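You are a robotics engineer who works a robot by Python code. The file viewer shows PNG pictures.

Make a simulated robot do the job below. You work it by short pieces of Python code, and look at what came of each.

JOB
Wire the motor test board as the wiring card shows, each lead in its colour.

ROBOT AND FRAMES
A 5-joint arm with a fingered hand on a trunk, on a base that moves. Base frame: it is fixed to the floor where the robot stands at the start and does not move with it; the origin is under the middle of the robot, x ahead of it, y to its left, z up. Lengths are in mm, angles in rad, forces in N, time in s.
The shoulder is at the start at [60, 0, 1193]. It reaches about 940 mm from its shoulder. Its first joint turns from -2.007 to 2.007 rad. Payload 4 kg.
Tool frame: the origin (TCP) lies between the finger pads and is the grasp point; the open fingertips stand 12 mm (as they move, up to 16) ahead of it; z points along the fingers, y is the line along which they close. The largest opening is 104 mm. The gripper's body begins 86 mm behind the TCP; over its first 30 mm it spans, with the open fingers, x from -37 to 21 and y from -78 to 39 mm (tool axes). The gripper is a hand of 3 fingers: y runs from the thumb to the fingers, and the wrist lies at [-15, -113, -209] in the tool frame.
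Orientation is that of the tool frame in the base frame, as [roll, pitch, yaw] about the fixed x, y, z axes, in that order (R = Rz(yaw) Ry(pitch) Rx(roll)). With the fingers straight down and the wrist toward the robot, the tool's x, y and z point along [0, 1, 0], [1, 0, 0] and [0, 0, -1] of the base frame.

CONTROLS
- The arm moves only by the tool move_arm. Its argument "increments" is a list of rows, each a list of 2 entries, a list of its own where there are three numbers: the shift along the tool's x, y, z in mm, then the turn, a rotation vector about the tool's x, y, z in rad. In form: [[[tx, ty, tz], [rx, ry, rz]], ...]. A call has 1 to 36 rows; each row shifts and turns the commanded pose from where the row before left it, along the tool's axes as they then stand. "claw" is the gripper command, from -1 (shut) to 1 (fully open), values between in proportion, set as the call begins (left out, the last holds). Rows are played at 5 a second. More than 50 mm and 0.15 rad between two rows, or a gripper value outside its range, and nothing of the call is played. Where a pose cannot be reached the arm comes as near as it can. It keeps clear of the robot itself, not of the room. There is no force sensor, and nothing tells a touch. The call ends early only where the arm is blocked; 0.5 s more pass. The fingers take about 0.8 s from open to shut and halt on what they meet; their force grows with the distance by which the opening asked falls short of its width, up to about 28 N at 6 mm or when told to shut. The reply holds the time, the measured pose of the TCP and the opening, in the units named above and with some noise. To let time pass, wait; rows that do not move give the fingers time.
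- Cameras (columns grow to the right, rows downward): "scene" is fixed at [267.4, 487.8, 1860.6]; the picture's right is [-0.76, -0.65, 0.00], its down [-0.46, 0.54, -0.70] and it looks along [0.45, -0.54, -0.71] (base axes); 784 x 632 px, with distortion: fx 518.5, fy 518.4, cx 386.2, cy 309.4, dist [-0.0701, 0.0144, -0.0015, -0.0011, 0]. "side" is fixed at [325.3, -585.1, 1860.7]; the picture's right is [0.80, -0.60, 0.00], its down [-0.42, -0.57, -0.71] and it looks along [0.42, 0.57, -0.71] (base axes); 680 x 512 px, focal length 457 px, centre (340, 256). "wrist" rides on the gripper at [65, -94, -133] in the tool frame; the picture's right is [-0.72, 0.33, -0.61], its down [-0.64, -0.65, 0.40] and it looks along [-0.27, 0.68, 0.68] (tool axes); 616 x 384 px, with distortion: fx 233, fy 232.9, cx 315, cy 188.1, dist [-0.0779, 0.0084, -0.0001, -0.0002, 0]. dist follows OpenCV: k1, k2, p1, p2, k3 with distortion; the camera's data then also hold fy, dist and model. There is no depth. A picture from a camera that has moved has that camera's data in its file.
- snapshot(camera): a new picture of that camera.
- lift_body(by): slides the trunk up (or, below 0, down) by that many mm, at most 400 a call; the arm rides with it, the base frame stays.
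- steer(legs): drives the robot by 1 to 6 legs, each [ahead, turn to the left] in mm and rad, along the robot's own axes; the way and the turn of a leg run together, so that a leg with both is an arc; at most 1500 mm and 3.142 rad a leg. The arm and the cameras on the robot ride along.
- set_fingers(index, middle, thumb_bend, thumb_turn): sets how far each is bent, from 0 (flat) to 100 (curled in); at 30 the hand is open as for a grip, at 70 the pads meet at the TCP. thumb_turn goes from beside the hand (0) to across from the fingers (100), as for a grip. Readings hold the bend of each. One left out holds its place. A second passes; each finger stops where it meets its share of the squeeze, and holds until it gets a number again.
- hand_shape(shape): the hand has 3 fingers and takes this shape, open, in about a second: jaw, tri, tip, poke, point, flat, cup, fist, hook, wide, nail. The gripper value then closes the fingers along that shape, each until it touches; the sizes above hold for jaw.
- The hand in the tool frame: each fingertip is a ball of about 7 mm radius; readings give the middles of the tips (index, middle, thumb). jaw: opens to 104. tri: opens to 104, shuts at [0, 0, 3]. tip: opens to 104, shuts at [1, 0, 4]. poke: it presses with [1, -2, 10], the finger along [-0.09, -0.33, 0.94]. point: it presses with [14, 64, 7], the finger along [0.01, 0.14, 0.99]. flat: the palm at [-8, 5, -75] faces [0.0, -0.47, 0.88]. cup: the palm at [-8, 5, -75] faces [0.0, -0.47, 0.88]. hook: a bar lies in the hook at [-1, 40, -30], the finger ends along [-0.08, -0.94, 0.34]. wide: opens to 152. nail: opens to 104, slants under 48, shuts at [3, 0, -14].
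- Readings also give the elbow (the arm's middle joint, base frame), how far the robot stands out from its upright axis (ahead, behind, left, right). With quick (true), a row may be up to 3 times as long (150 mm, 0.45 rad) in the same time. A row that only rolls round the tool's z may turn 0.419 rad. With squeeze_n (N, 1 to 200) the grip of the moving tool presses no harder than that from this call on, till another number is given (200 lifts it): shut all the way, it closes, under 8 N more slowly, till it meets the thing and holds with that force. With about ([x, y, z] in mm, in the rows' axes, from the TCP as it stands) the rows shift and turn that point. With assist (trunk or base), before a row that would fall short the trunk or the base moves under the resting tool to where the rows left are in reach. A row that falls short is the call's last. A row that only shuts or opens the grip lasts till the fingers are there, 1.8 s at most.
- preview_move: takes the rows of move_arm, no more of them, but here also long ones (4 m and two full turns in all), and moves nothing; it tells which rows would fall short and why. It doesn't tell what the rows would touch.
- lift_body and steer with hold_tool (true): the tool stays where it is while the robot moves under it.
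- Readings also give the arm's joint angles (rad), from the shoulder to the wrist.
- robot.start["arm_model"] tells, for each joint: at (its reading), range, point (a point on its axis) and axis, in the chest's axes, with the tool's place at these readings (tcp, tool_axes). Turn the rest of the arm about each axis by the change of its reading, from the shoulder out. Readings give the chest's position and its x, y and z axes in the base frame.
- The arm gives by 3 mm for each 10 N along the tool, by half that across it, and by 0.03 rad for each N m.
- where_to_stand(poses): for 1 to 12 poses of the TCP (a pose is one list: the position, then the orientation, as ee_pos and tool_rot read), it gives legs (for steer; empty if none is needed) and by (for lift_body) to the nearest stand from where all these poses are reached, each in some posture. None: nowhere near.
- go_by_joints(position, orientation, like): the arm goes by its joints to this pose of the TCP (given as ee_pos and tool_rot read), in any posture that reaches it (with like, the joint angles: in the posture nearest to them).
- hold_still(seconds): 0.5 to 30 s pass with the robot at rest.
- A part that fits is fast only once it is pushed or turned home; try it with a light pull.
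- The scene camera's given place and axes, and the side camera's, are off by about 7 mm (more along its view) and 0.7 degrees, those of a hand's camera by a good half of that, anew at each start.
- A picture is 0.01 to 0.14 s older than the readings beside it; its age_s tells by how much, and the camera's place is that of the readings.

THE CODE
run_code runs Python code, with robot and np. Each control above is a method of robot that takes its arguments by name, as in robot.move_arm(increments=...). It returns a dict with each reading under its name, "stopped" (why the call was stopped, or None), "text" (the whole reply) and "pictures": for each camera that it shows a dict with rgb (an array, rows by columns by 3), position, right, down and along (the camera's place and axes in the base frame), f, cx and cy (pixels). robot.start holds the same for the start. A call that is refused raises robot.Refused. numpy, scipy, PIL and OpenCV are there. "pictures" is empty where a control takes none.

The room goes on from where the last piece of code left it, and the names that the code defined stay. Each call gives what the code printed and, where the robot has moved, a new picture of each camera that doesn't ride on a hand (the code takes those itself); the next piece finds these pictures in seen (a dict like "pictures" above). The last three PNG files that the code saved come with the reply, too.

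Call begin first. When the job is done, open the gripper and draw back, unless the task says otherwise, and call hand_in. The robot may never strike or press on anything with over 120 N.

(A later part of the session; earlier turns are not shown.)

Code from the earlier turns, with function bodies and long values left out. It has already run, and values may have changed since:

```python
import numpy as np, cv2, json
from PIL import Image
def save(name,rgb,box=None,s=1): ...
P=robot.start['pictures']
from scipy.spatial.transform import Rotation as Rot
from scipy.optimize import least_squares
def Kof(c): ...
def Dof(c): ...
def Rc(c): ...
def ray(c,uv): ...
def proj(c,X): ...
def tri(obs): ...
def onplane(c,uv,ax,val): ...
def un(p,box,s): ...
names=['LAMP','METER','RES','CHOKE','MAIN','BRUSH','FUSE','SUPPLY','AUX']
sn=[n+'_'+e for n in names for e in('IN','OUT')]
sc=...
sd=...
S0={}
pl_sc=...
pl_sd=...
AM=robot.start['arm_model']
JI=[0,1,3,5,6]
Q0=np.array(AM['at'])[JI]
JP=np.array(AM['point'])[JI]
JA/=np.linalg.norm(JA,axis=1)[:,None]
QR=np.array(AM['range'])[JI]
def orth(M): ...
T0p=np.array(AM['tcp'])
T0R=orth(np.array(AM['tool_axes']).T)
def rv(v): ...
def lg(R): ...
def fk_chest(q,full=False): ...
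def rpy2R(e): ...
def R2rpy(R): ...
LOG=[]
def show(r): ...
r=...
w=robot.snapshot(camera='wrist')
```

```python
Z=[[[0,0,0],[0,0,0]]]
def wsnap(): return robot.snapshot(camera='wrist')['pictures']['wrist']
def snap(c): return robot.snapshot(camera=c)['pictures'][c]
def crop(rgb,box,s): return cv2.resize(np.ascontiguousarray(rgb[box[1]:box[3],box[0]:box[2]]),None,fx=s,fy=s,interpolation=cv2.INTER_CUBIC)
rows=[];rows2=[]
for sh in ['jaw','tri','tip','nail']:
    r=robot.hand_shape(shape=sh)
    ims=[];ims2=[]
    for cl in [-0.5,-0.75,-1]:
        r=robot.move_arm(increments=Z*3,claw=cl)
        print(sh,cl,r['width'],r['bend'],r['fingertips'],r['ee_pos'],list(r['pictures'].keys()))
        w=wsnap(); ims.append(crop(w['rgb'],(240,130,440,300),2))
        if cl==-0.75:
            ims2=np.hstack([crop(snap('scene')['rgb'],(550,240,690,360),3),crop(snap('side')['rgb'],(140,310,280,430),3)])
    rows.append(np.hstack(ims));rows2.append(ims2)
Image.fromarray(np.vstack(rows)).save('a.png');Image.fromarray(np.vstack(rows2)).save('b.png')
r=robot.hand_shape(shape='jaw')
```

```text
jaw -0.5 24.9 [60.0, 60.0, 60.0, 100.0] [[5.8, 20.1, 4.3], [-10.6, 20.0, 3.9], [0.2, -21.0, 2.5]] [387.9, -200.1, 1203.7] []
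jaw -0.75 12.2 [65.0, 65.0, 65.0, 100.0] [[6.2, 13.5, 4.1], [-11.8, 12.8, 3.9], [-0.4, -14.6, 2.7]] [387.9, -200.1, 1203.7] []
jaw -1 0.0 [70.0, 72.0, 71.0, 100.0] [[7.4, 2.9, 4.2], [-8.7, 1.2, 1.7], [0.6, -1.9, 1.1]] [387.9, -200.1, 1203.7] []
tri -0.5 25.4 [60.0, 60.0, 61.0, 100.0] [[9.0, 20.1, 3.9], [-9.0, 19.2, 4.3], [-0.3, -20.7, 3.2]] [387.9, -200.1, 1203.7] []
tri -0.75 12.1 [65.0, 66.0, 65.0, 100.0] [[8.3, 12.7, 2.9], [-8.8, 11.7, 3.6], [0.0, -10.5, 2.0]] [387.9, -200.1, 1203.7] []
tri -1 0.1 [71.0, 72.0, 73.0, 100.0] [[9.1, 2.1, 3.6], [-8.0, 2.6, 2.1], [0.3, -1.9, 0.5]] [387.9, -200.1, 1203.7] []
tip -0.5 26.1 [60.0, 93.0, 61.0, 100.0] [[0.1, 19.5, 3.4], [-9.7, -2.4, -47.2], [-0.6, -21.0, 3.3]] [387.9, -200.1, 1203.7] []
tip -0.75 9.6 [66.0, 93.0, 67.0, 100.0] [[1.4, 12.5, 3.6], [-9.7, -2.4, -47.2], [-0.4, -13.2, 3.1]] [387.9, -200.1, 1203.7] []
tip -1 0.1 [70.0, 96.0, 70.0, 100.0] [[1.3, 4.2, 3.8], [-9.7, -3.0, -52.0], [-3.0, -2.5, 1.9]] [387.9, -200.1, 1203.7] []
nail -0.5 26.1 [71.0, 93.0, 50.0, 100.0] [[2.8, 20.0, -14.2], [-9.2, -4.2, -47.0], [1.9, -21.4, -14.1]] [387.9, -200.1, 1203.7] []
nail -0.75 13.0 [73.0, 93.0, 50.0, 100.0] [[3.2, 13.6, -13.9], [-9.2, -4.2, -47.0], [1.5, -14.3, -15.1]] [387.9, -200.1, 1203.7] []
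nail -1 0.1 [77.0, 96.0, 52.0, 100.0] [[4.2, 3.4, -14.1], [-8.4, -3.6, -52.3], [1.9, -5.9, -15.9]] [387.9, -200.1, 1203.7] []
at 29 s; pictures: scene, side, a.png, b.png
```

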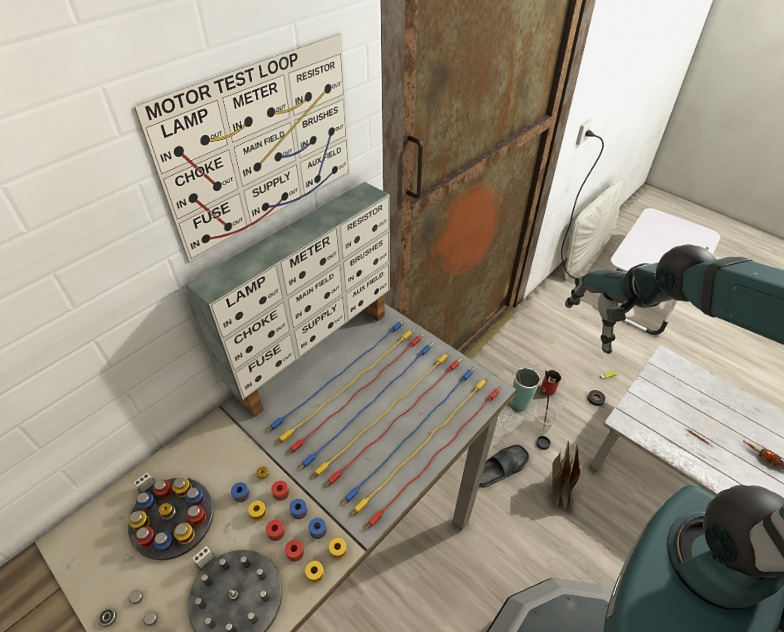

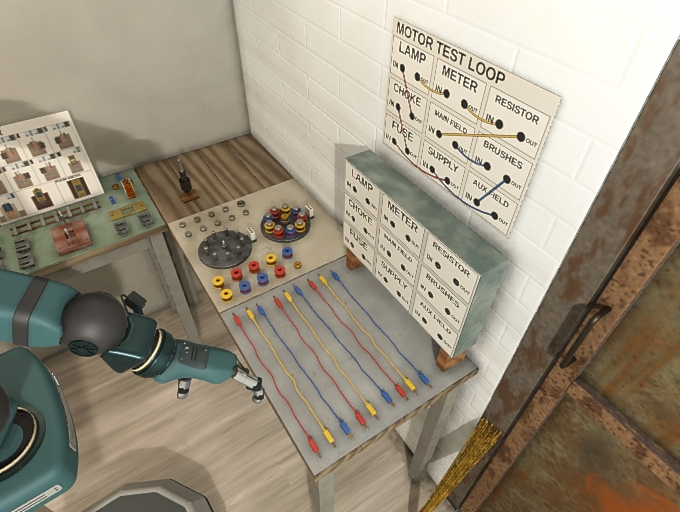

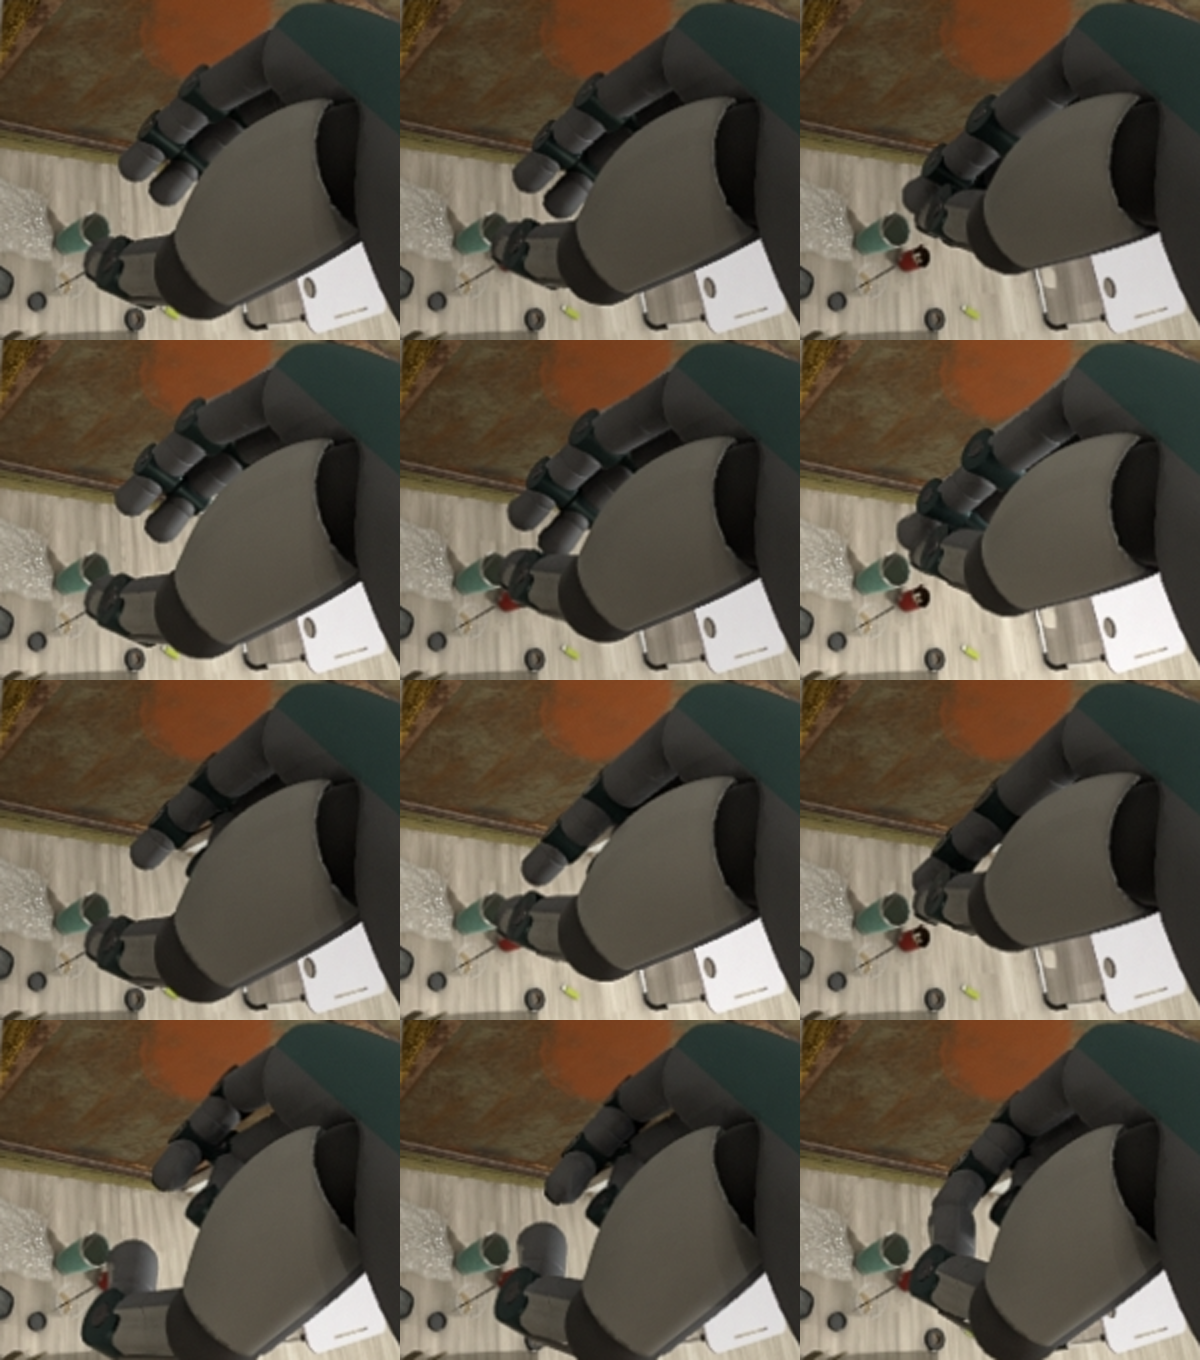

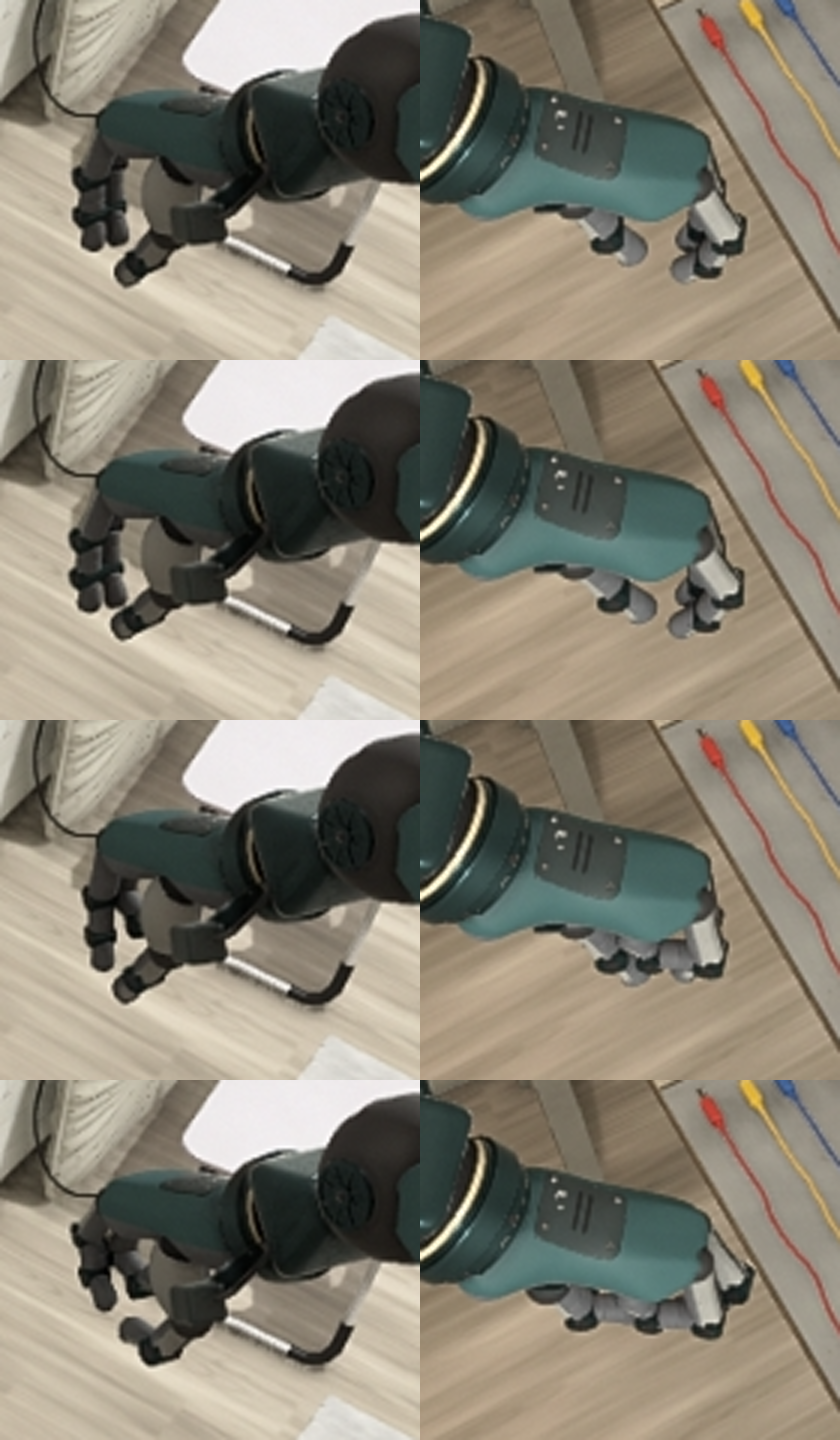

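```python
ST={'r':r}
def upd(r):
    ST['r']=r; LOG.append({k:r[k] for k in r if k not in('pictures','text')}); return r
def curq(): return np.array(ST['r']['joint angles'])[JI]
def chest(): return np.array(ST['r']['chest position']),orth(np.array(ST['r']['chest axes']).T)
def meas(): return np.array(ST['r']['ee_pos']),rpy2R(ST['r']['tool_rot'])
def fk(q,ch=None):
    cp,cR=ch if ch is not None else chest()
    p,R=fk_chest(q); return cp+cR@p,cR@R
def ik_pr(p,pitch,roll,ch=None,q=None):
    # TCP position, summed pitch and roll -> joints
    cp,cR=ch if ch is not None else chest()
    pc=cR.T@(np.array(p,float)-cp)
    x=np.array([-np.arctan2(pc[1],pc[0]-60),0.5,1.5]) if q is None else np.array(q[:3],float)
    def mk(x): return np.array([x[0],x[1],x[2],pitch-x[1]-x[2],roll])
    for it in range(60):
        f=fk_chest(mk(x))[0]-pc
        if np.linalg.norm(f)<1e-4: break
        J=np.array([(fk_chest(mk(x+1e-6*e))[0]-pc-f)/1e-6 for e in np.eye(3)]).T
        dx=-np.linalg.solve(J.T@J+1e-3*np.eye(3),J.T@f); n=np.abs(dx).max()
        x=x+dx*min(1,0.4/n); x[2]=max(x[2],0.22)
    qq=mk(x); ok=np.linalg.norm(f)<0.05 and np.all(qq>QR[:,0]) and np.all(qq<QR[:,1])
    return qq,ok
def inc(p0,R0,p1,R1): return [list(map(float,R0.T@(p1-p0))),list(map(float,lg(R0.T@R1)))]
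def path_rows(q0,p1,pitch1,roll1,step=30,astep=0.1):
    p0,R0=fk(q0); pi0=q0[1]+q0[2]+q0[3]; ro0=q0[4]
    q1,ok=ik_pr(p1,pitch1,roll1,q=q0)
    if not ok: raise Exception('unreachable %s'%q1)
    n=int(np.ceil(max(np.linalg.norm(p1-p0)/step,(abs(pitch1-pi0)+abs(roll1-ro0)+abs(q1[0]-q0[0]))/astep,1)))
    rows=[];q=q0;pa,Ra=p0,R0
    for i in range(1,n+1):
        s=i/n; q,ok=ik_pr(p0+(p1-p0)*s,pi0+(pitch1-pi0)*s,ro0+(roll1-ro0)*s,q=q)
        if not ok: raise Exception('path unreachable %s'%q)
        pb,Rb=fk(q); rows.append(inc(pa,Ra,pb,Rb)); pa,Ra=pb,Rb
    return rows,q
upd(robot.hold_still(seconds=0.5))
rows,q1=path_rows(curq(),np.array([600,0,1100.]),2.3,0.0)
print(len(rows),q1,fk(q1))
print(robot.preview_move(increments=rows)['text'])
```

```text
11 [ 0.029  0.242  2.139 -0.081  0.   ] (array([ 600.,    0., 1100.]), array([[ 0.029,  0.98 ,  0.194],
       [ 1.   , -0.028, -0.006],
       [ 0.   ,  0.195, -0.981]]))
every row is in reach
fingertips at the last pose, as now bent (base frame): [[658.0, 4.0, 1107.0], [660.0, -13.0, 1107.0], [544.0, 1.0, 1086.0]]
at 30 s; pictures: scene, side
```

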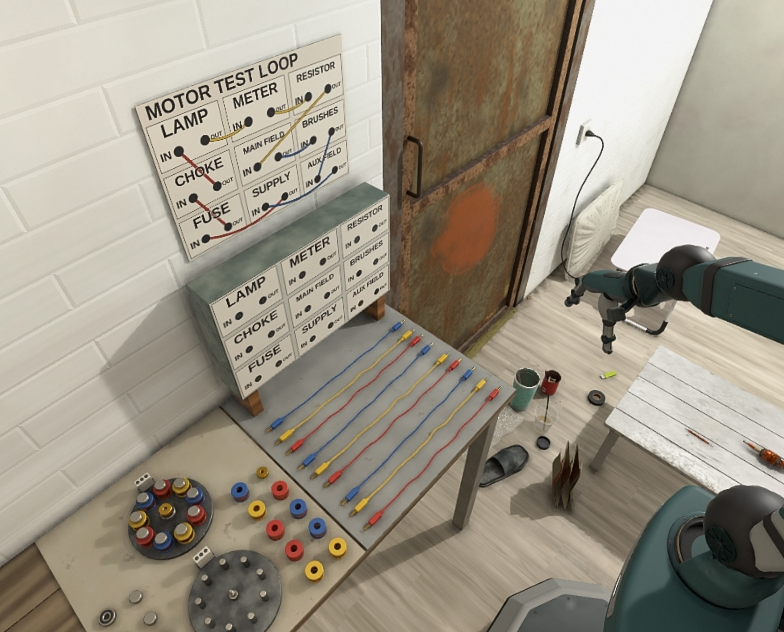

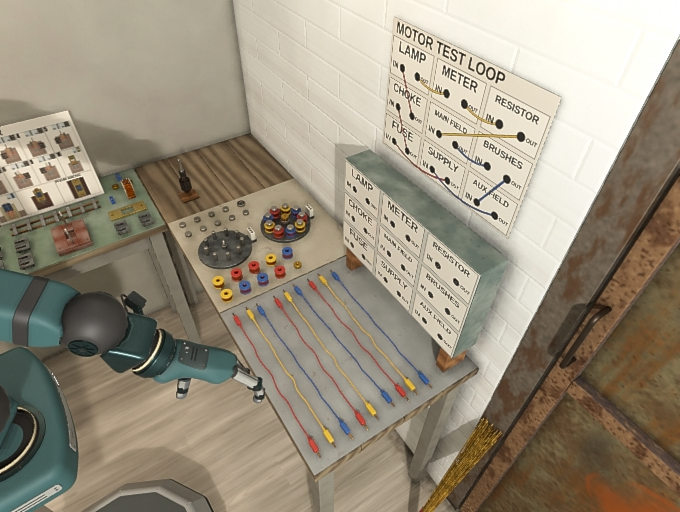

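```python
r=upd(robot.move_arm(increments=rows,claw=-0.5)); show(r); print(r['text'])
print(fk(curq())[0], lg(fk(curq())[1].T@meas()[1]))
VIEWS=[]
def view(tag=None):
    w=wsnap(); w['r']=dict(LOG[-1]); w['tag']=tag; VIEWS.append(w); return w
w=view(); save('a.png',w['rgb'],None,2)
```

```text
pos [602.9, 1.1, 1097.3] rot [2.943, -0.002, 1.544] w 25.8 q [0.028, 0.248, 0.0, 2.138, 0.0, -0.086, -0.002] base [0.2, -4.3, 0.001] chest [-1.3, 0.6, 1193.8] stop None
t: 32.5
ee_pos: [602.9, 1.1, 1097.3]
tool_rot: [2.943, -0.002, 1.544]
width: 25.8
shape: jaw
bend: [60.0, 60.0, 60.0, 100.0]
fingertips: [[5.9, 20.0, 4.1], [-11.4, 19.9, 3.8], [-0.1, -20.1, 2.9]]
joint angles: [0.028, 0.248, 0.0, 2.138, 0.0, -0.086, -0.002]
elbow: [178.6, -4.5, 1512.5]
joints allow a turn about the tool's z of: [0.0, 0.0]
trunk travel left (down, up): [-706.0, 284.0]
robot x, y, heading: [0.2, -4.3, 0.001]
stands out: [654.0, 286.0, 326.0, 326.0]
chest position: [-1.3, 0.6, 1193.8]
chest axes: [[1.0, 0.0, 0.0], [0.0, 1.0, 0.0], [0.0, 0.0, 1.0]]
[ 600.753    0.325 1098.017] [-0.003  0.003  0.001]
at 32 s; pictures: scene, side, a.png
```

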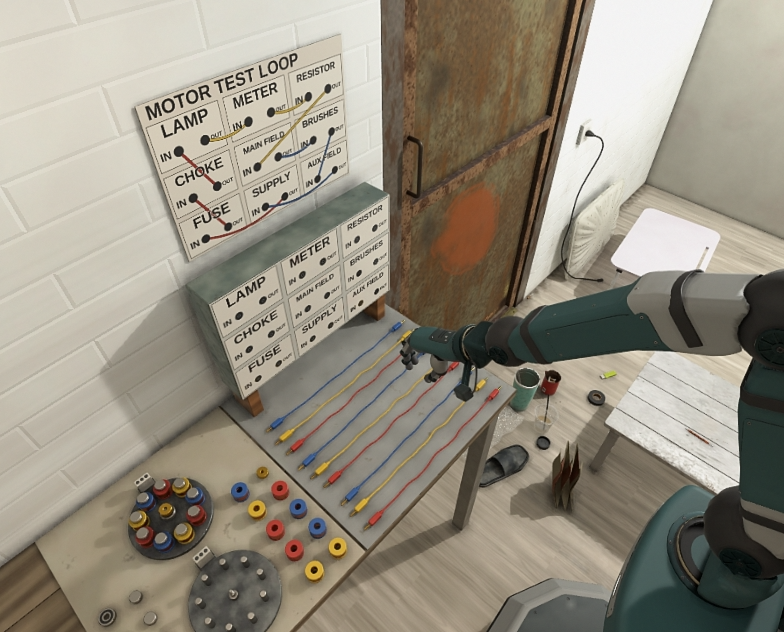

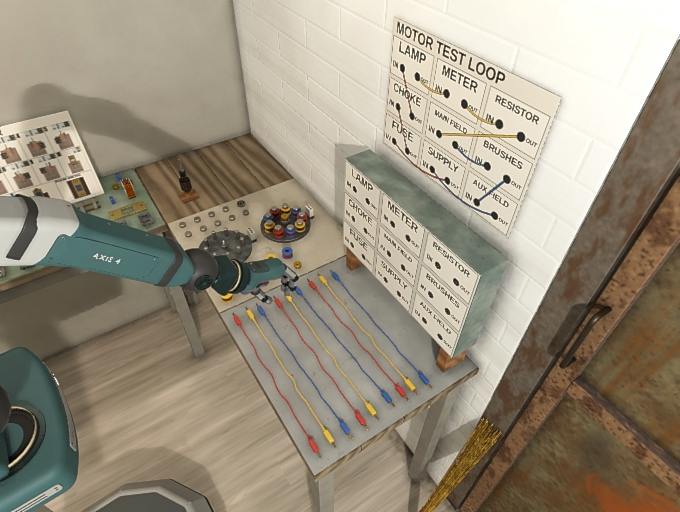

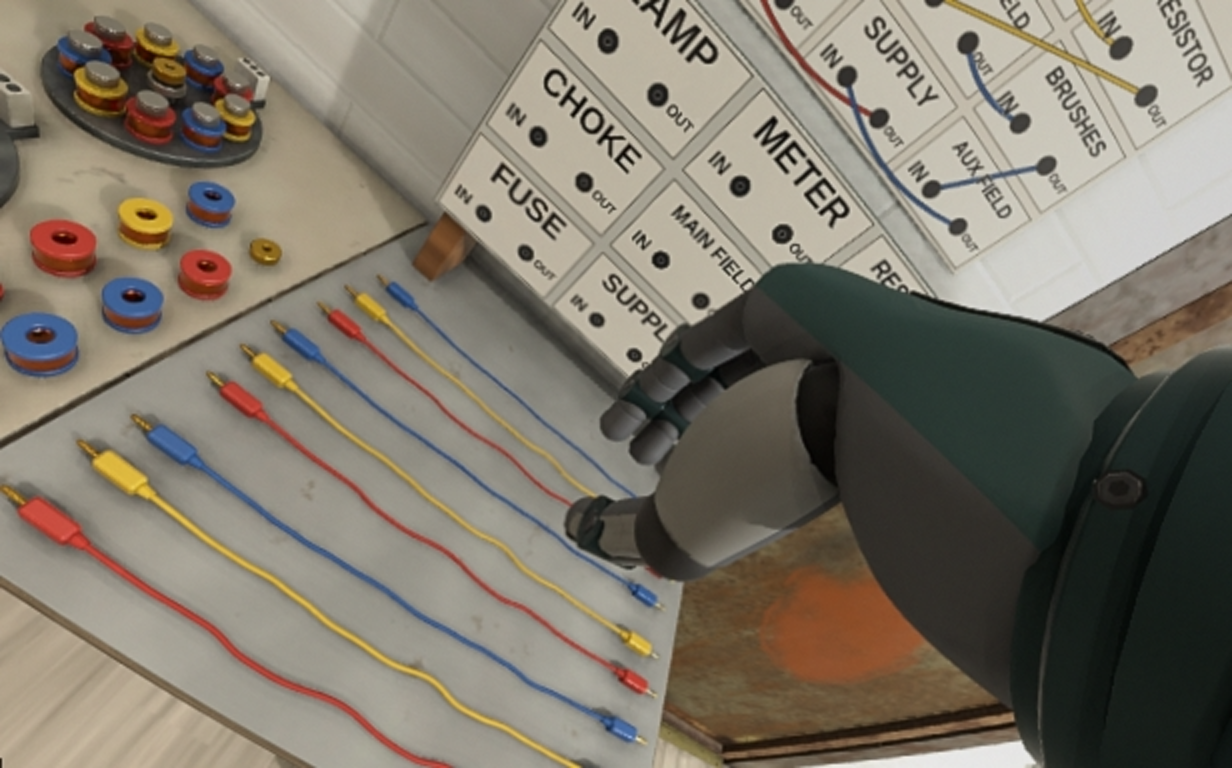

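```python
def play(rows,**kw):
    r=None
    for i in range(0,len(rows),36):
        r=upd(robot.move_arm(increments=rows[i:i+36],**kw))
        if r['stopped']: print('STOPPED',r['stopped']); break
    return r
def curpr():
    q=curq(); return q[1]+q[2]+q[3],q[4]
def go(p,pitch=None,roll=None,step=30,astep=0.1,**kw):
    q=curq(); pi0,ro0=curpr()
    pitch=pi0 if pitch is None else pitch; roll=ro0 if roll is None else roll
    off=meas()[0]-fk(q)[0]
    rows,q1=path_rows(q,np.array(p,float)-off,pitch,roll,step,astep)
    return play(rows,**kw)
def vgo(p,pitch,roll,tag=None):
    r=go(p,pitch,roll); r=upd(robot.hold_still(seconds=0.5))
    print(p,'->',r['ee_pos'],np.round(curpr(),3),'fkerr',meas()[0]-fk(curq())[0],lg(fk(curq())[1].T@meas()[1]),r['chest position'])
    return view(tag)
ims=[]
for p,pi,ro in [((700,-150,1100),1.9,0.0),((760,-200,1000),2.1,0.3),((760,0,1050),1.9,-0.5),((780,100,1150),1.7,-1.0),((740,60,1000),2.2,0.7),((600,120,930),2.6,0.0)]:
    w=vgo(p,pi,ro); ims.append(w['rgb'])
Image.fromarray(np.vstack([np.hstack(ims[i:i+2]) for i in (0,2,4)])).save('a.png')
save('b.png',ims[-1],(0,60,320,384),4)
```

```text
(700, -150, 1100) -> [697.8, -152.1, 1101.5] [1.901 0.   ] fkerr [ 0.908 -0.446  0.363] [-0.003  0.001 -0.001] [-1.3, 0.6, 1193.8]
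(760, -200, 1000) -> [762.0, -199.9, 999.7] [2.096 0.304] fkerr [ 2.266 -1.238 -1.024] [-0.    -0.003 -0.001] [-1.3, 0.6, 1193.8]
(760, 0, 1050) -> [760.2, 0.2, 1050.7] [ 1.904 -0.501] fkerr [ 2.163 -1.466 -0.628] [-0.001  0.001  0.002] [-1.3, 0.6, 1193.8]
(780, 100, 1150) -> [776.1, 101.2, 1148.7] [ 1.7   -0.998] fkerr [ 1.252  0.322 -1.083] [-0.     0.     0.001] [-1.2, 0.6, 1193.8]
(740, 60, 1000) -> [742.6, 59.0, 999.1] [2.194 0.698] fkerr [ 0.702 -1.104 -3.021] [ 0.    -0.001  0.001] [-1.2, 0.7, 1193.8]
(600, 120, 930) -> [598.3, 118.0, 933.1] [2.602 0.003] fkerr [ 0.855 -1.542 -1.407] [ 0.    -0.001 -0.002] [-1.3, 0.6, 1193.8]
at 52 s; pictures: scene, side, a.png, b.png
```

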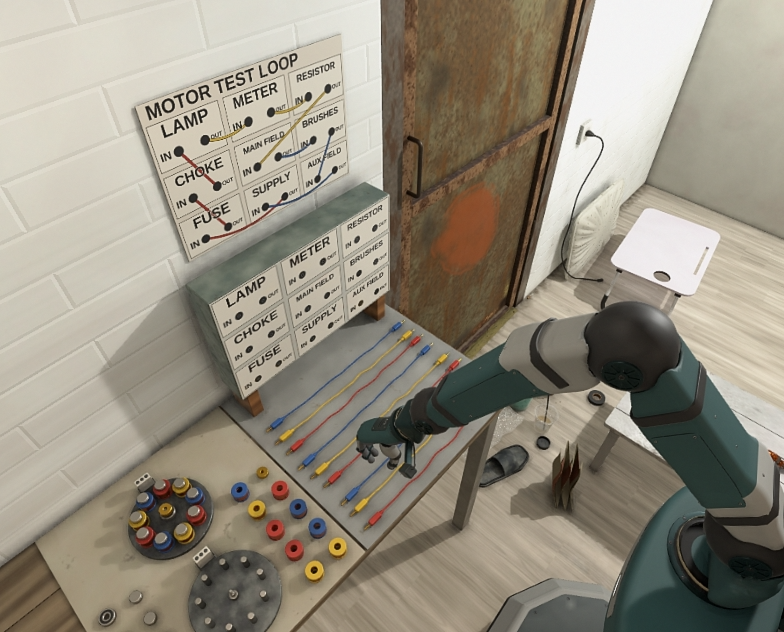

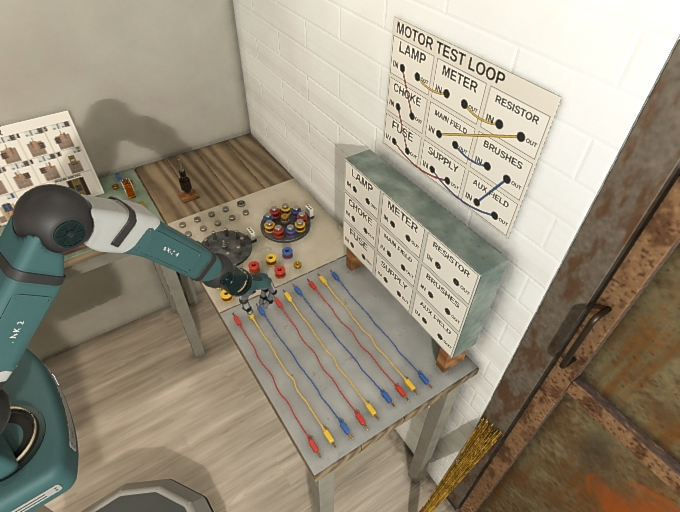

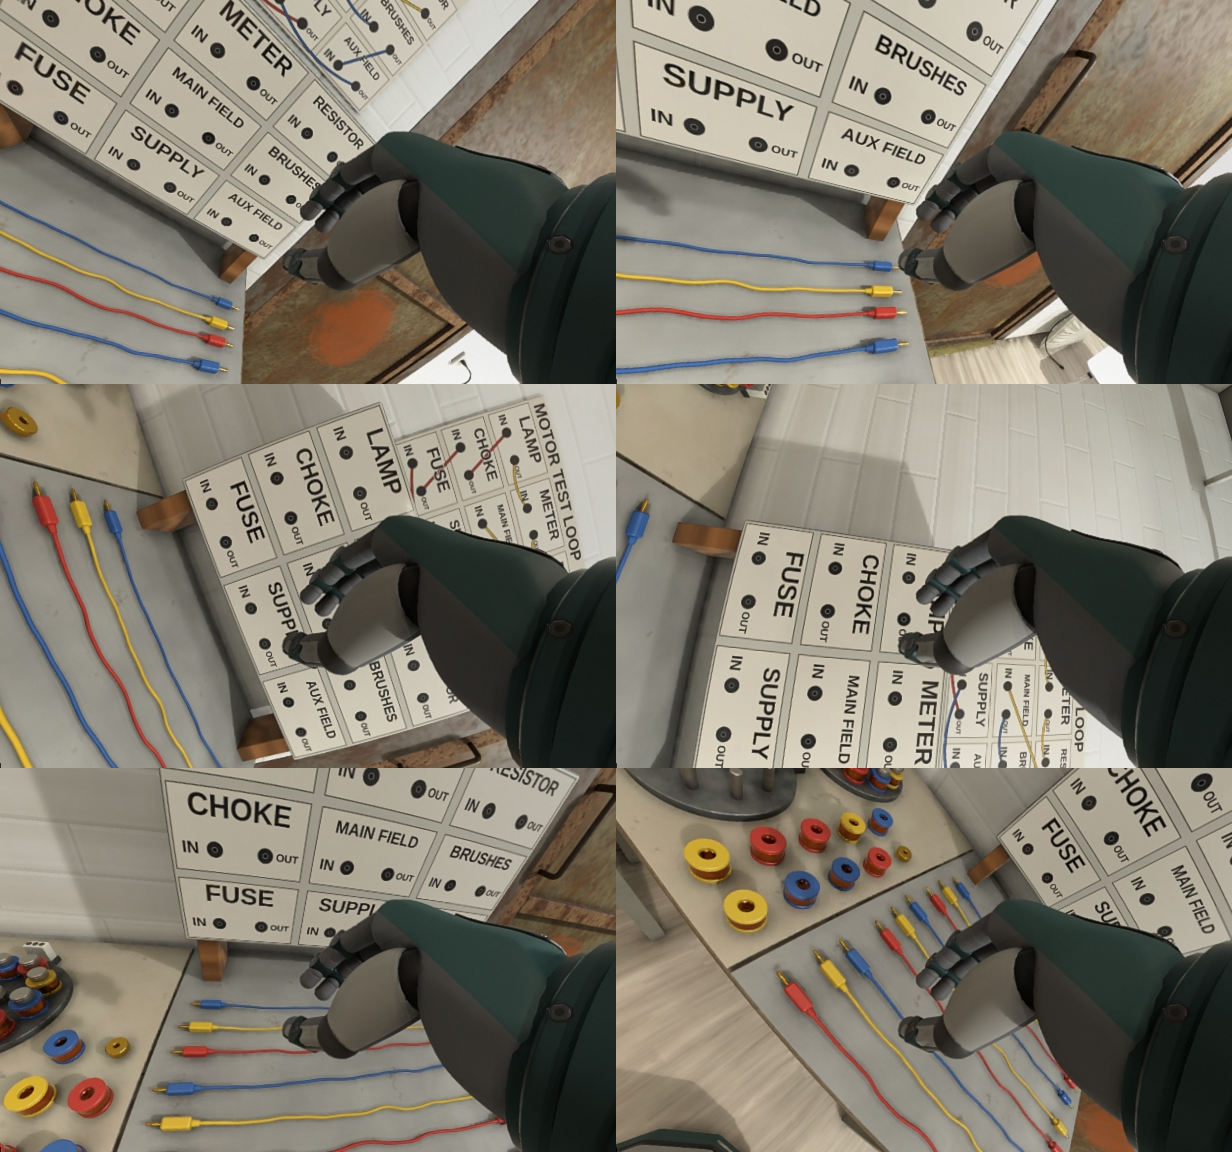

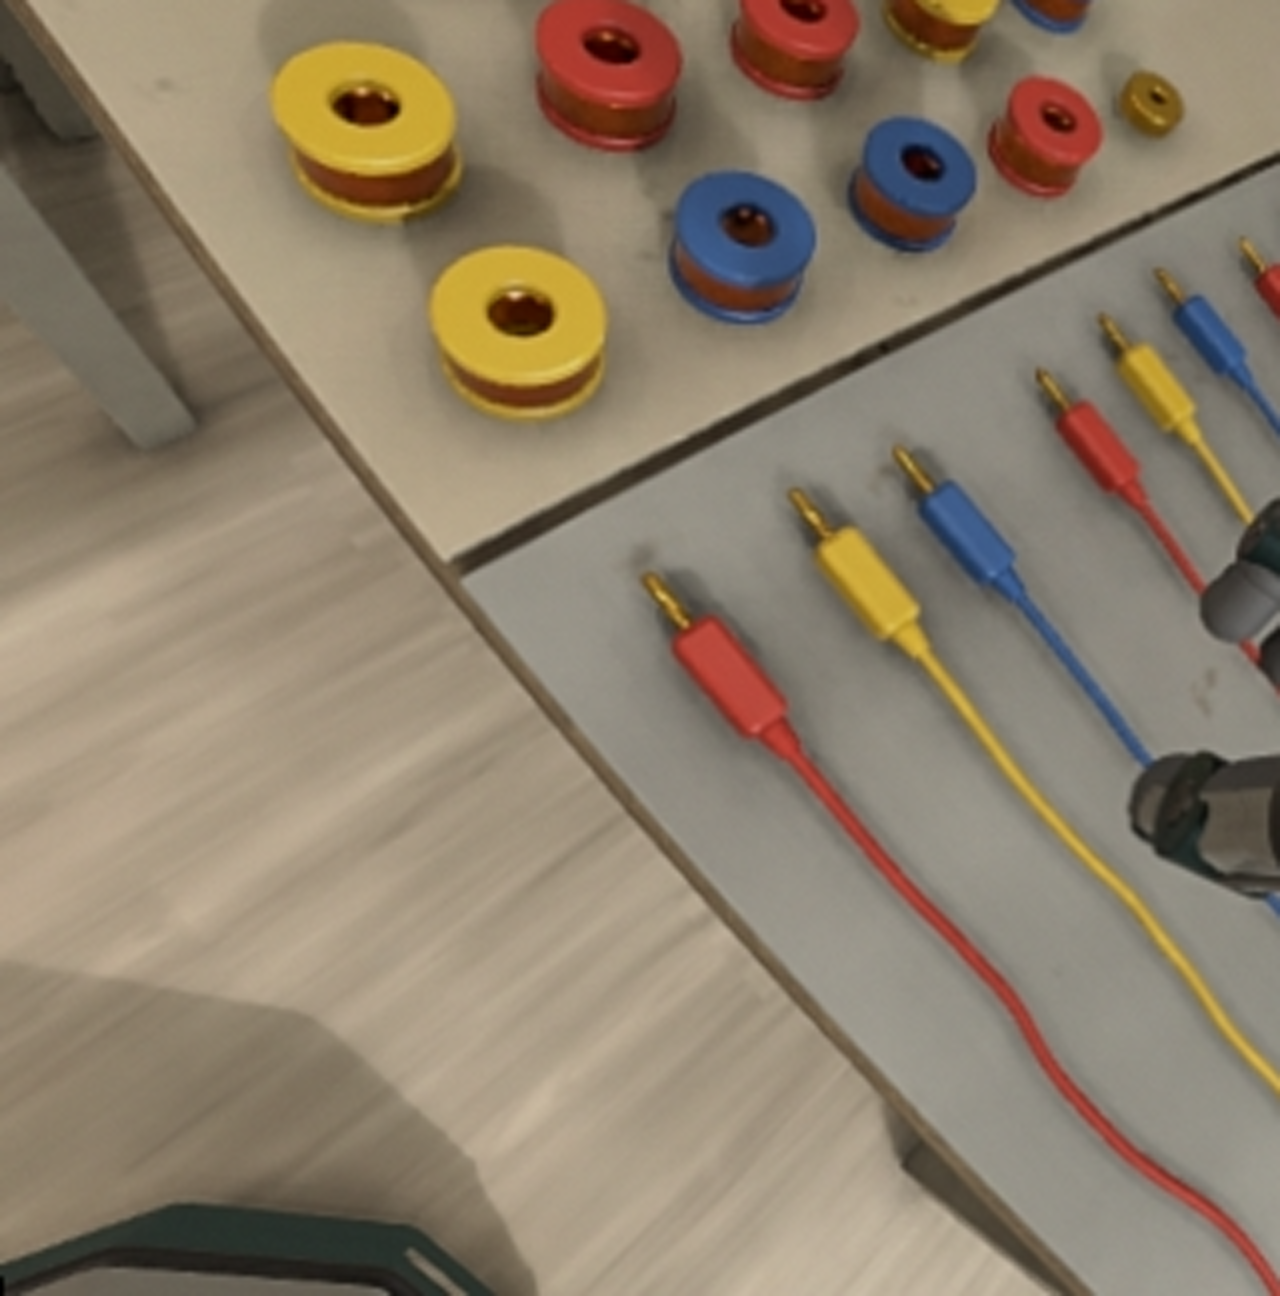

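```python
def sock_detect(c,X,search=10,rad=7.5):
    uv=proj(c,X); H,W=c['rgb'].shape[:2]
    if (X-c['position'])@c['along']<30: return None
    dd=(X-c['position'])/np.linalg.norm(X-c['position'])
    if dd@c['along']<0.45: return None
    ring=np.array([X+rad*np.array([0.058*np.cos(t),np.cos(t),np.sin(t)]) for t in np.linspace(0,2*np.pi,24,endpoint=False)])
    pr=proj(c,ring); ar=cv2.contourArea(pr.astype(np.float32)); rr=np.abs(pr-uv).max()
    m=int(rr+search+3); x0,y0=int(round(uv[0]))-m,int(round(uv[1]))-m
    if not(rr+2<uv[0]<W-rr-2 and rr+2<uv[1]<H-rr-2): return None
    x1,y1=min(W,x0+2*m+1),min(H,y0+2*m+1);x0=max(x0,0);y0=max(y0,0)
    s=6; g=cv2.resize(c['rgb'][y0:y1,x0:x1].astype(np.float32).mean(2),None,fx=s,fy=s,interpolation=cv2.INTER_CUBIC)
    hi=np.percentile(g,80); th=(hi+48)/2
    b=(g<th).astype(np.uint8)
    cs,_=cv2.findContours(b,cv2.RETR_EXTERNAL,cv2.CHAIN_APPROX_NONE)
    b[:]=0; cv2.drawContours(b,cs,-1,1,-1)
    k=max(3,int(np.sqrt(ar/np.pi)*s*0.7))|1
    b=cv2.morphologyEx(b,cv2.MORPH_OPEN,cv2.getStructuringElement(cv2.MORPH_ELLIPSE,(k,k)))
    cs,_=cv2.findContours(b,cv2.RETR_EXTERNAL,cv2.CHAIN_APPROX_NONE)
    best=None
    for ct in cs:
        a=cv2.contourArea(ct)/s/s
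        if len(ct)<10 or not 0.6<a/ar<1.5: continue
        el=cv2.fitEllipse(ct); ea=np.pi*el[1][0]*el[1][1]/4/s/s
        if abs(ea/a-1)>0.035: continue
        p=(np.array(el[0])+0.5)/s-0.5+[x0,y0]
        d=np.linalg.norm(p-uv)
        if d<search and (best is None or d<best[0]): best=(d,p,a/ar)
    return best
OBS=[]
for i,w in enumerate(VIEWS):
    o=[]
    for j,n in enumerate(sn):
        b=sock_detect(w,S0[n])
        if b: OBS.append((i,j,b[1])); o.append((j,round(b[0],1),round(b[2],2)))
    print(i,[(a,float(b),float(c)) for a,b,c in o])
    p=np.array(w['r']['ee_pos']);R=rpy2R(w['r']['tool_rot'])
    print('  cam in tool',R.T@(w['position']-p),(R.T@Rc(w)).T.ravel())
FOBS=[]
for cn in('scene','side'):
    for j,n in enumerate(sn):
        b=sock_detect(P[cn],S0[n],search=5)
        if b: FOBS.append((cn,j,b[1]))
print(len(OBS),len(FOBS))
```

```text
0 [(0, 7.5, 1.29), (1, 6.7, 1.32), (2, 6.0, 1.33), (3, 5.3, 1.35), (6, 6.4, 1.28), (7, 5.6, 1.28), (8, 5.2, 1.3), (9, 4.9, 1.29), (12, 5.5, 1.23), (13, 5.0, 1.26), (14, 4.3, 1.24), (15, 3.6, 1.24)]
  cam in tool [  64.46   -94.654 -132.143] [-0.718  0.327 -0.614 -0.641 -0.655  0.401 -0.271  0.681  0.68 ]
1 [(3, 9.3, 1.34), (4, 7.0, 1.35), (5, 6.9, 1.33), (8, 10.0, 1.3), (9, 8.6, 1.3), (10, 7.1, 1.31), (11, 6.6, 1.28), (14, 8.4, 1.24), (15, 6.7, 1.26), (16, 6.0, 1.26), (17, 5.7, 1.23)]
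  cam in tool [  65.418  -94.318 -131.933] [-0.72   0.326 -0.613 -0.64  -0.654  0.404 -0.269  0.683  0.679]
2 [(16, 8.8, 1.2), (17, 8.2, 1.2)]
  cam in tool [  65.387  -97.297 -132.656] [-0.721  0.326 -0.611 -0.639 -0.654  0.405 -0.267  0.683  0.68 ]
3 [(1, 9.9, 1.39), (4, 7.4, 1.36), (5, 7.9, 1.33), (10, 8.9, 1.32), (11, 8.5, 1.33), (13, 9.8, 1.29), (14, 8.6, 1.28), (15, 7.8, 1.29), (16, 8.5, 1.31), (17, 8.5, 1.27)]
  cam in tool [  66.81   -94.608 -133.323] [-0.719  0.328 -0.614 -0.641 -0.653  0.402 -0.269  0.682  0.68 ]
4 [(0, 9.9, 1.37), (1, 9.7, 1.39), (3, 9.9, 1.37), (14, 9.8, 1.29), (15, 9.0, 1.31)]
  cam in tool [  64.891  -95.061 -132.522] [-0.719  0.327 -0.614 -0.642 -0.65   0.406 -0.266  0.686  0.678]
5 [(3, 10.0, 1.32), (4, 7.4, 1.35), (5, 7.8, 1.3), (7, 8.8, 1.27), (8, 8.0, 1.29), (9, 7.5, 1.3), (10, 7.2, 1.3), (11, 6.8, 1.29), (12, 7.0, 1.19), (13, 5.9, 1.23)]
  cam in tool [  66.155  -93.936 -133.321] [-0.719  0.326 -0.614 -0.641 -0.653  0.404 -0.269  0.683  0.679]
6 [(12, 9.2, 1.26), (13, 8.9, 1.26)]
  cam in tool [  67.305  -94.733 -132.506] [-0.721  0.326 -0.612 -0.639 -0.654  0.404 -0.268  0.682  0.68 ]
52 36
at 52 s; pictures: none, as the robot has not moved
```

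```python
def board_pts(b):
    # b: centre xyz, yaw, pair spacing, module spacing, row spacing
    ey=np.array([-np.sin(b[3]),np.cos(b[3]),0]); out=[]
    for r_ in range(3):
        for c_ in range(3):
            for e in range(2):
                out.append(b[:3]+ey*((1-c_)*b[5]+(0.5-e)*b[4])+np.array([0,0,(1-r_)*b[6]]))
    return np.array(out)
def corr(c,d):
    R=Rc(c); R2=R@rv(d[3:6]); o=dict(c); o['position']=c['position']+R@d[:3]
    o['right'],o['down'],o['along']=R2.T; return o
def BA(OBS,FOBS,sp=0.5,sr=0.001,x0=None,verbose=True):
    nv=len(VIEWS)
    def res(x):
        B=board_pts(x[:7]); dw=x[7:13]; df={'scene':x[13:19],'side':x[19:25]}; dv=x[25:].reshape(nv,6)
        out=[]
        for i in range(nv):
            ob=[o for o in OBS if o[0]==i]
            if ob: out.append(((proj(corr(corr(VIEWS[i],dw),dv[i]),B[[o[1] for o in ob]])-np.array([o[2] for o in ob]))/0.15).ravel())
        for cn in df:
            ob=[o for o in FOBS if o[0]==cn]
            out.append(((proj(corr(P[cn],df[cn]),B[[o[1] for o in ob]])-np.array([o[2] for o in ob]))/0.15).ravel())
        out+= [dw/np.r_[[4]*3,[.008]*3],df['scene']/np.r_[[8]*3,[.012]*3],df['side']/np.r_[[8]*3,[.012]*3],(dv/np.r_[[sp]*3,[sr]*3]).ravel()]
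        return np.concatenate(out)
    x=np.r_[907,-37,1059,-0.058,57,157,97,np.zeros(18+6*nv)]
    if x0 is not None: x[:25]=x0[:25]
    s=least_squares(res,x,x_scale='jac',loss='soft_l1',f_scale=2)
    if verbose:
        rr=res(s.x); print('rms px',np.sqrt(np.mean(rr[:2*len(OBS)]**2))*.15,np.sqrt(np.mean(rr[2*len(OBS):2*len(OBS)+2*len(FOBS)]**2))*.15)
        sd_=np.sqrt(np.diag(np.linalg.inv(s.jac.T@s.jac)))
        print('board',s.x[:7],sd_[:7]);print('wrist',s.x[7:10],s.x[10:13]*1000,sd_[7:13]);print('scene',s.x[13:19],'side',s.x[19:25]); print(s.x[25:].reshape(nv,6)*[1,1,1,1000,1000,1000])
    return s.x
xb=BA(OBS,FOBS,verbose=False)
def redetect(xb,search=4):
    B=board_pts(xb[:7]);O=[]
    for i,w in enumerate(VIEWS):
        for j in range(18):
            b=sock_detect(corr(w,xb[7:13]),B[j],search=search,rad=8.5)
            if b: O.append((i,j,b[1]))
    return O
OBS=redetect(xb);print(len(OBS))
xb=BA(OBS,FOBS,x0=xb)
```

```text
80
rms px 0.049614454375610954 0.04334528265545363
board [ 915.514  -42.815 1046.763   -0.062   57.428  159.556   99.767] [1.561 0.537 0.747 0.001 0.145 0.385 0.244]
wrist [4.31  0.167 0.074] [-0.212 -7.165  0.487] [0.684 0.533 0.932 0.001 0.001 0.001]
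scene [-5.328  1.047 -0.721 -0.006  0.006  0.015] side [-1.419 -1.401 -5.026 -0.007  0.01  -0.01 ]
[[-0.218  0.033  0.042 -0.083  0.084 -0.836]
 [-0.226 -0.232 -0.291  0.299  0.242 -0.358]
 [ 0.521 -0.604  0.262  0.346  1.239 -0.051]
 [-0.207  0.268 -0.006  0.745 -0.8   -0.571]
 [ 0.212  0.07  -0.081 -0.148 -0.243  0.873]
 [-0.193  0.471 -0.314 -0.698 -0.497  1.14 ]
 [ 0.221 -0.043  0.399 -0.459 -0.014 -0.059]]
at 52 s; pictures: none, as the robot has not moved
```

```python
_=BA(OBS,FOBS,sp=0.02,sr=0.00005,x0=xb)
# compare camera pose with FK and with ee reading
dv=xb[25:].reshape(-1,6)
for i,w in enumerate(VIEWS):
    c=corr(corr(w,xb[7:13]),dv[i]); rr=w['r']
    p=np.array(rr['ee_pos']);R=rpy2R(rr['tool_rot'])
    pf,Rf=fk(np.array(rr['joint angles'])[JI],(np.array(rr['chest position']),np.eye(3)))
    print(i,R.T@(c['position']-p),Rf.T@(c['position']-pf),lg(R.T@Rc(c)),lg(Rf.T@Rc(c)))
```

```text
rms px 0.24722646620883382 0.044434790002996084
board [ 915.389  -42.671 1046.699   -0.064   57.389  159.348   99.738] [0.34  0.089 0.145 0.001 0.061 0.091 0.066]
wrist [4.591 0.065 0.249] [-0.594 -8.445  1.259] [0.208 0.13  0.182 0.    0.    0.   ]
scene [-7.094  0.597  0.131 -0.006  0.008  0.016] side [-3.301 -2.31  -3.578 -0.008  0.012 -0.008]
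[[-0.008 -0.001  0.001 -0.    -0.018 -0.016]
 [-0.025 -0.011 -0.011  0.034 -0.052 -0.016]
 [ 0.12  -0.054  0.007  0.052  0.098  0.044]
 [-0.031  0.003  0.    -0.004 -0.065 -0.013]
 [ 0.013  0.011  0.004 -0.021  0.03  -0.011]
 [-0.003  0.057  0.004 -0.083 -0.005  0.016]
 [ 0.007 -0.003 -0.006  0.01   0.024 -0.001]]
0 [  61.363  -93.37  -134.499] [  61.823  -91.758 -133.321] [-0.672  0.828  2.347] [-0.67   0.833  2.348]
1 [  62.577  -93.095 -134.612] [  62.19   -92.508 -134.14 ] [-0.669  0.833  2.348] [-0.669  0.837  2.347]
2 [  62.093  -95.205 -135.554] [  61.978  -93.286 -133.51 ] [-0.668  0.834  2.349] [-0.67   0.833  2.346]
3 [  63.565  -93.502 -135.62 ] [  62.216  -92.664 -133.447] [-0.668  0.831  2.346] [-0.668  0.832  2.348]
4 [  61.49   -93.738 -135.204] [  62.422  -93.183 -133.819] [-0.667  0.836  2.345] [-0.667  0.836  2.346]
5 [  62.849  -93.175 -135.755] [  60.913  -92.39  -133.331] [-0.669  0.832  2.349] [-0.671  0.831  2.349]
6 [  63.833  -93.014 -134.902] [  62.08   -92.379 -133.535] [-0.667  0.831  2.35 ] [-0.667  0.831  2.348]
at 52 s; pictures: none, as the robot has not moved
```

```python
DW=xb[7:13].copy(); DF={'scene':xb[13:19].copy(),'side':xb[19:25].copy()}
BRD=xb[:7].copy(); SK=dict(zip(sn,board_pts(BRD))); NB=np.array([np.cos(BRD[3]),np.sin(BRD[3]),0])
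PC={k:corr(P[k],DF[k]) for k in DF}
PL0=[]
for a,b in zip(pl_sc,pl_sd):
    X,e=tri([(PC['scene'],un(a,(240,300),4)),(PC['side'],un(b,(210,250),5))]);print(X,e);PL0.append(X)
for a,b in [((1102,358),(525,1128)),((505,997),(52,315))]:
    print('table',tri([(PC['scene'],un(a,(240,300),4)),(PC['side'],un(b,(210,250),5))]))
for a,b in [((147,668),(80,122)),((1045,122),(750,700)),((315,1147),(68,545)),((1047,602),(610,1113)),((925,60),(893,630))]:
    print('board',tri([(PC['scene'],un(a,(180,170),5)),(PC['side'],un(b,(330,135),5))]))
CV=[corr(corr(w,DW),dv[i]) for i,w in enumerate(VIEWS)]
def zoom(c,X,h=30,s=8):
    uv=np.round(proj(c,X)).astype(int); pad=cv2.copyMakeBorder(c['rgb'],200,200,200,200,cv2.BORDER_CONSTANT)
    uv=np.clip(uv,-100,np.array(c['rgb'].shape[1::-1])+100)
    return crop(pad,(uv[0]+200-h,uv[1]+200-h,uv[0]+200+h,uv[1]+200+h),s),uv-h
ims=[zoom(CV[i],PL0[j],36,6)[0] for i,j in[(6,8),(6,7),(6,6),(5,4),(3,2),(2,12)]]
Image.fromarray(np.vstack([np.hstack(ims[:3]),np.hstack(ims[3:])])).save('a.png')
```

```text
[879.255 160.065 832.265] [0.0, 0.0]
[838.692 168.679 832.402] [0.13, 0.1]
[802.167 170.033 830.85 ] [0.02, 0.01]
[755.058 178.361 832.496] [0.04, 0.03]
[719.166 176.113 832.89 ] [0.32, 0.24]
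[684.042 172.098 832.059] [0.0, 0.0]
[630.017 177.468 832.964] [0.04, 0.03]
[599.46  183.096 834.036] [0.01, 0.01]
[559.495 185.814 831.497] [0.14, 0.1]
[ 853.762 -252.668  831.991] [0.13, 0.14]
[ 811.622 -244.341  834.612] [0.22, 0.24]
[ 783.258 -242.215  832.717] [0.17, 0.18]
[ 744.399 -234.318  832.942] [0.04, 0.04]
[ 693.709 -235.799  833.31 ] [0.07, 0.08]
[ 658.925 -239.038  832.178] [0.05, 0.05]
[ 616.933 -234.652  832.832] [0.02, 0.02]
[ 574.014 -229.308  833.159] [0.23, 0.25]
[ 534.138 -226.503  831.518] [0.12, 0.13]
table (array([ 502.356, -277.833,  821.817]), [0.12, 0.14])
table (array([535.149, 241.652, 825.287]), [0.07, 0.05])
board (array([ 932.69 ,  190.906, 1210.787]), [0.39, 0.27])
board (array([ 900.811, -278.575, 1213.608]), [0.03, 0.04])
board (array([933.194, 191.474, 912.012]), [0.53, 0.39])
board (array([ 901.908, -279.156,  917.245]), [0.39, 0.43])
board (array([ 978.481, -285.978, 1211.707]), [0.06, 0.07])
at 52 s; pictures: a.png
```

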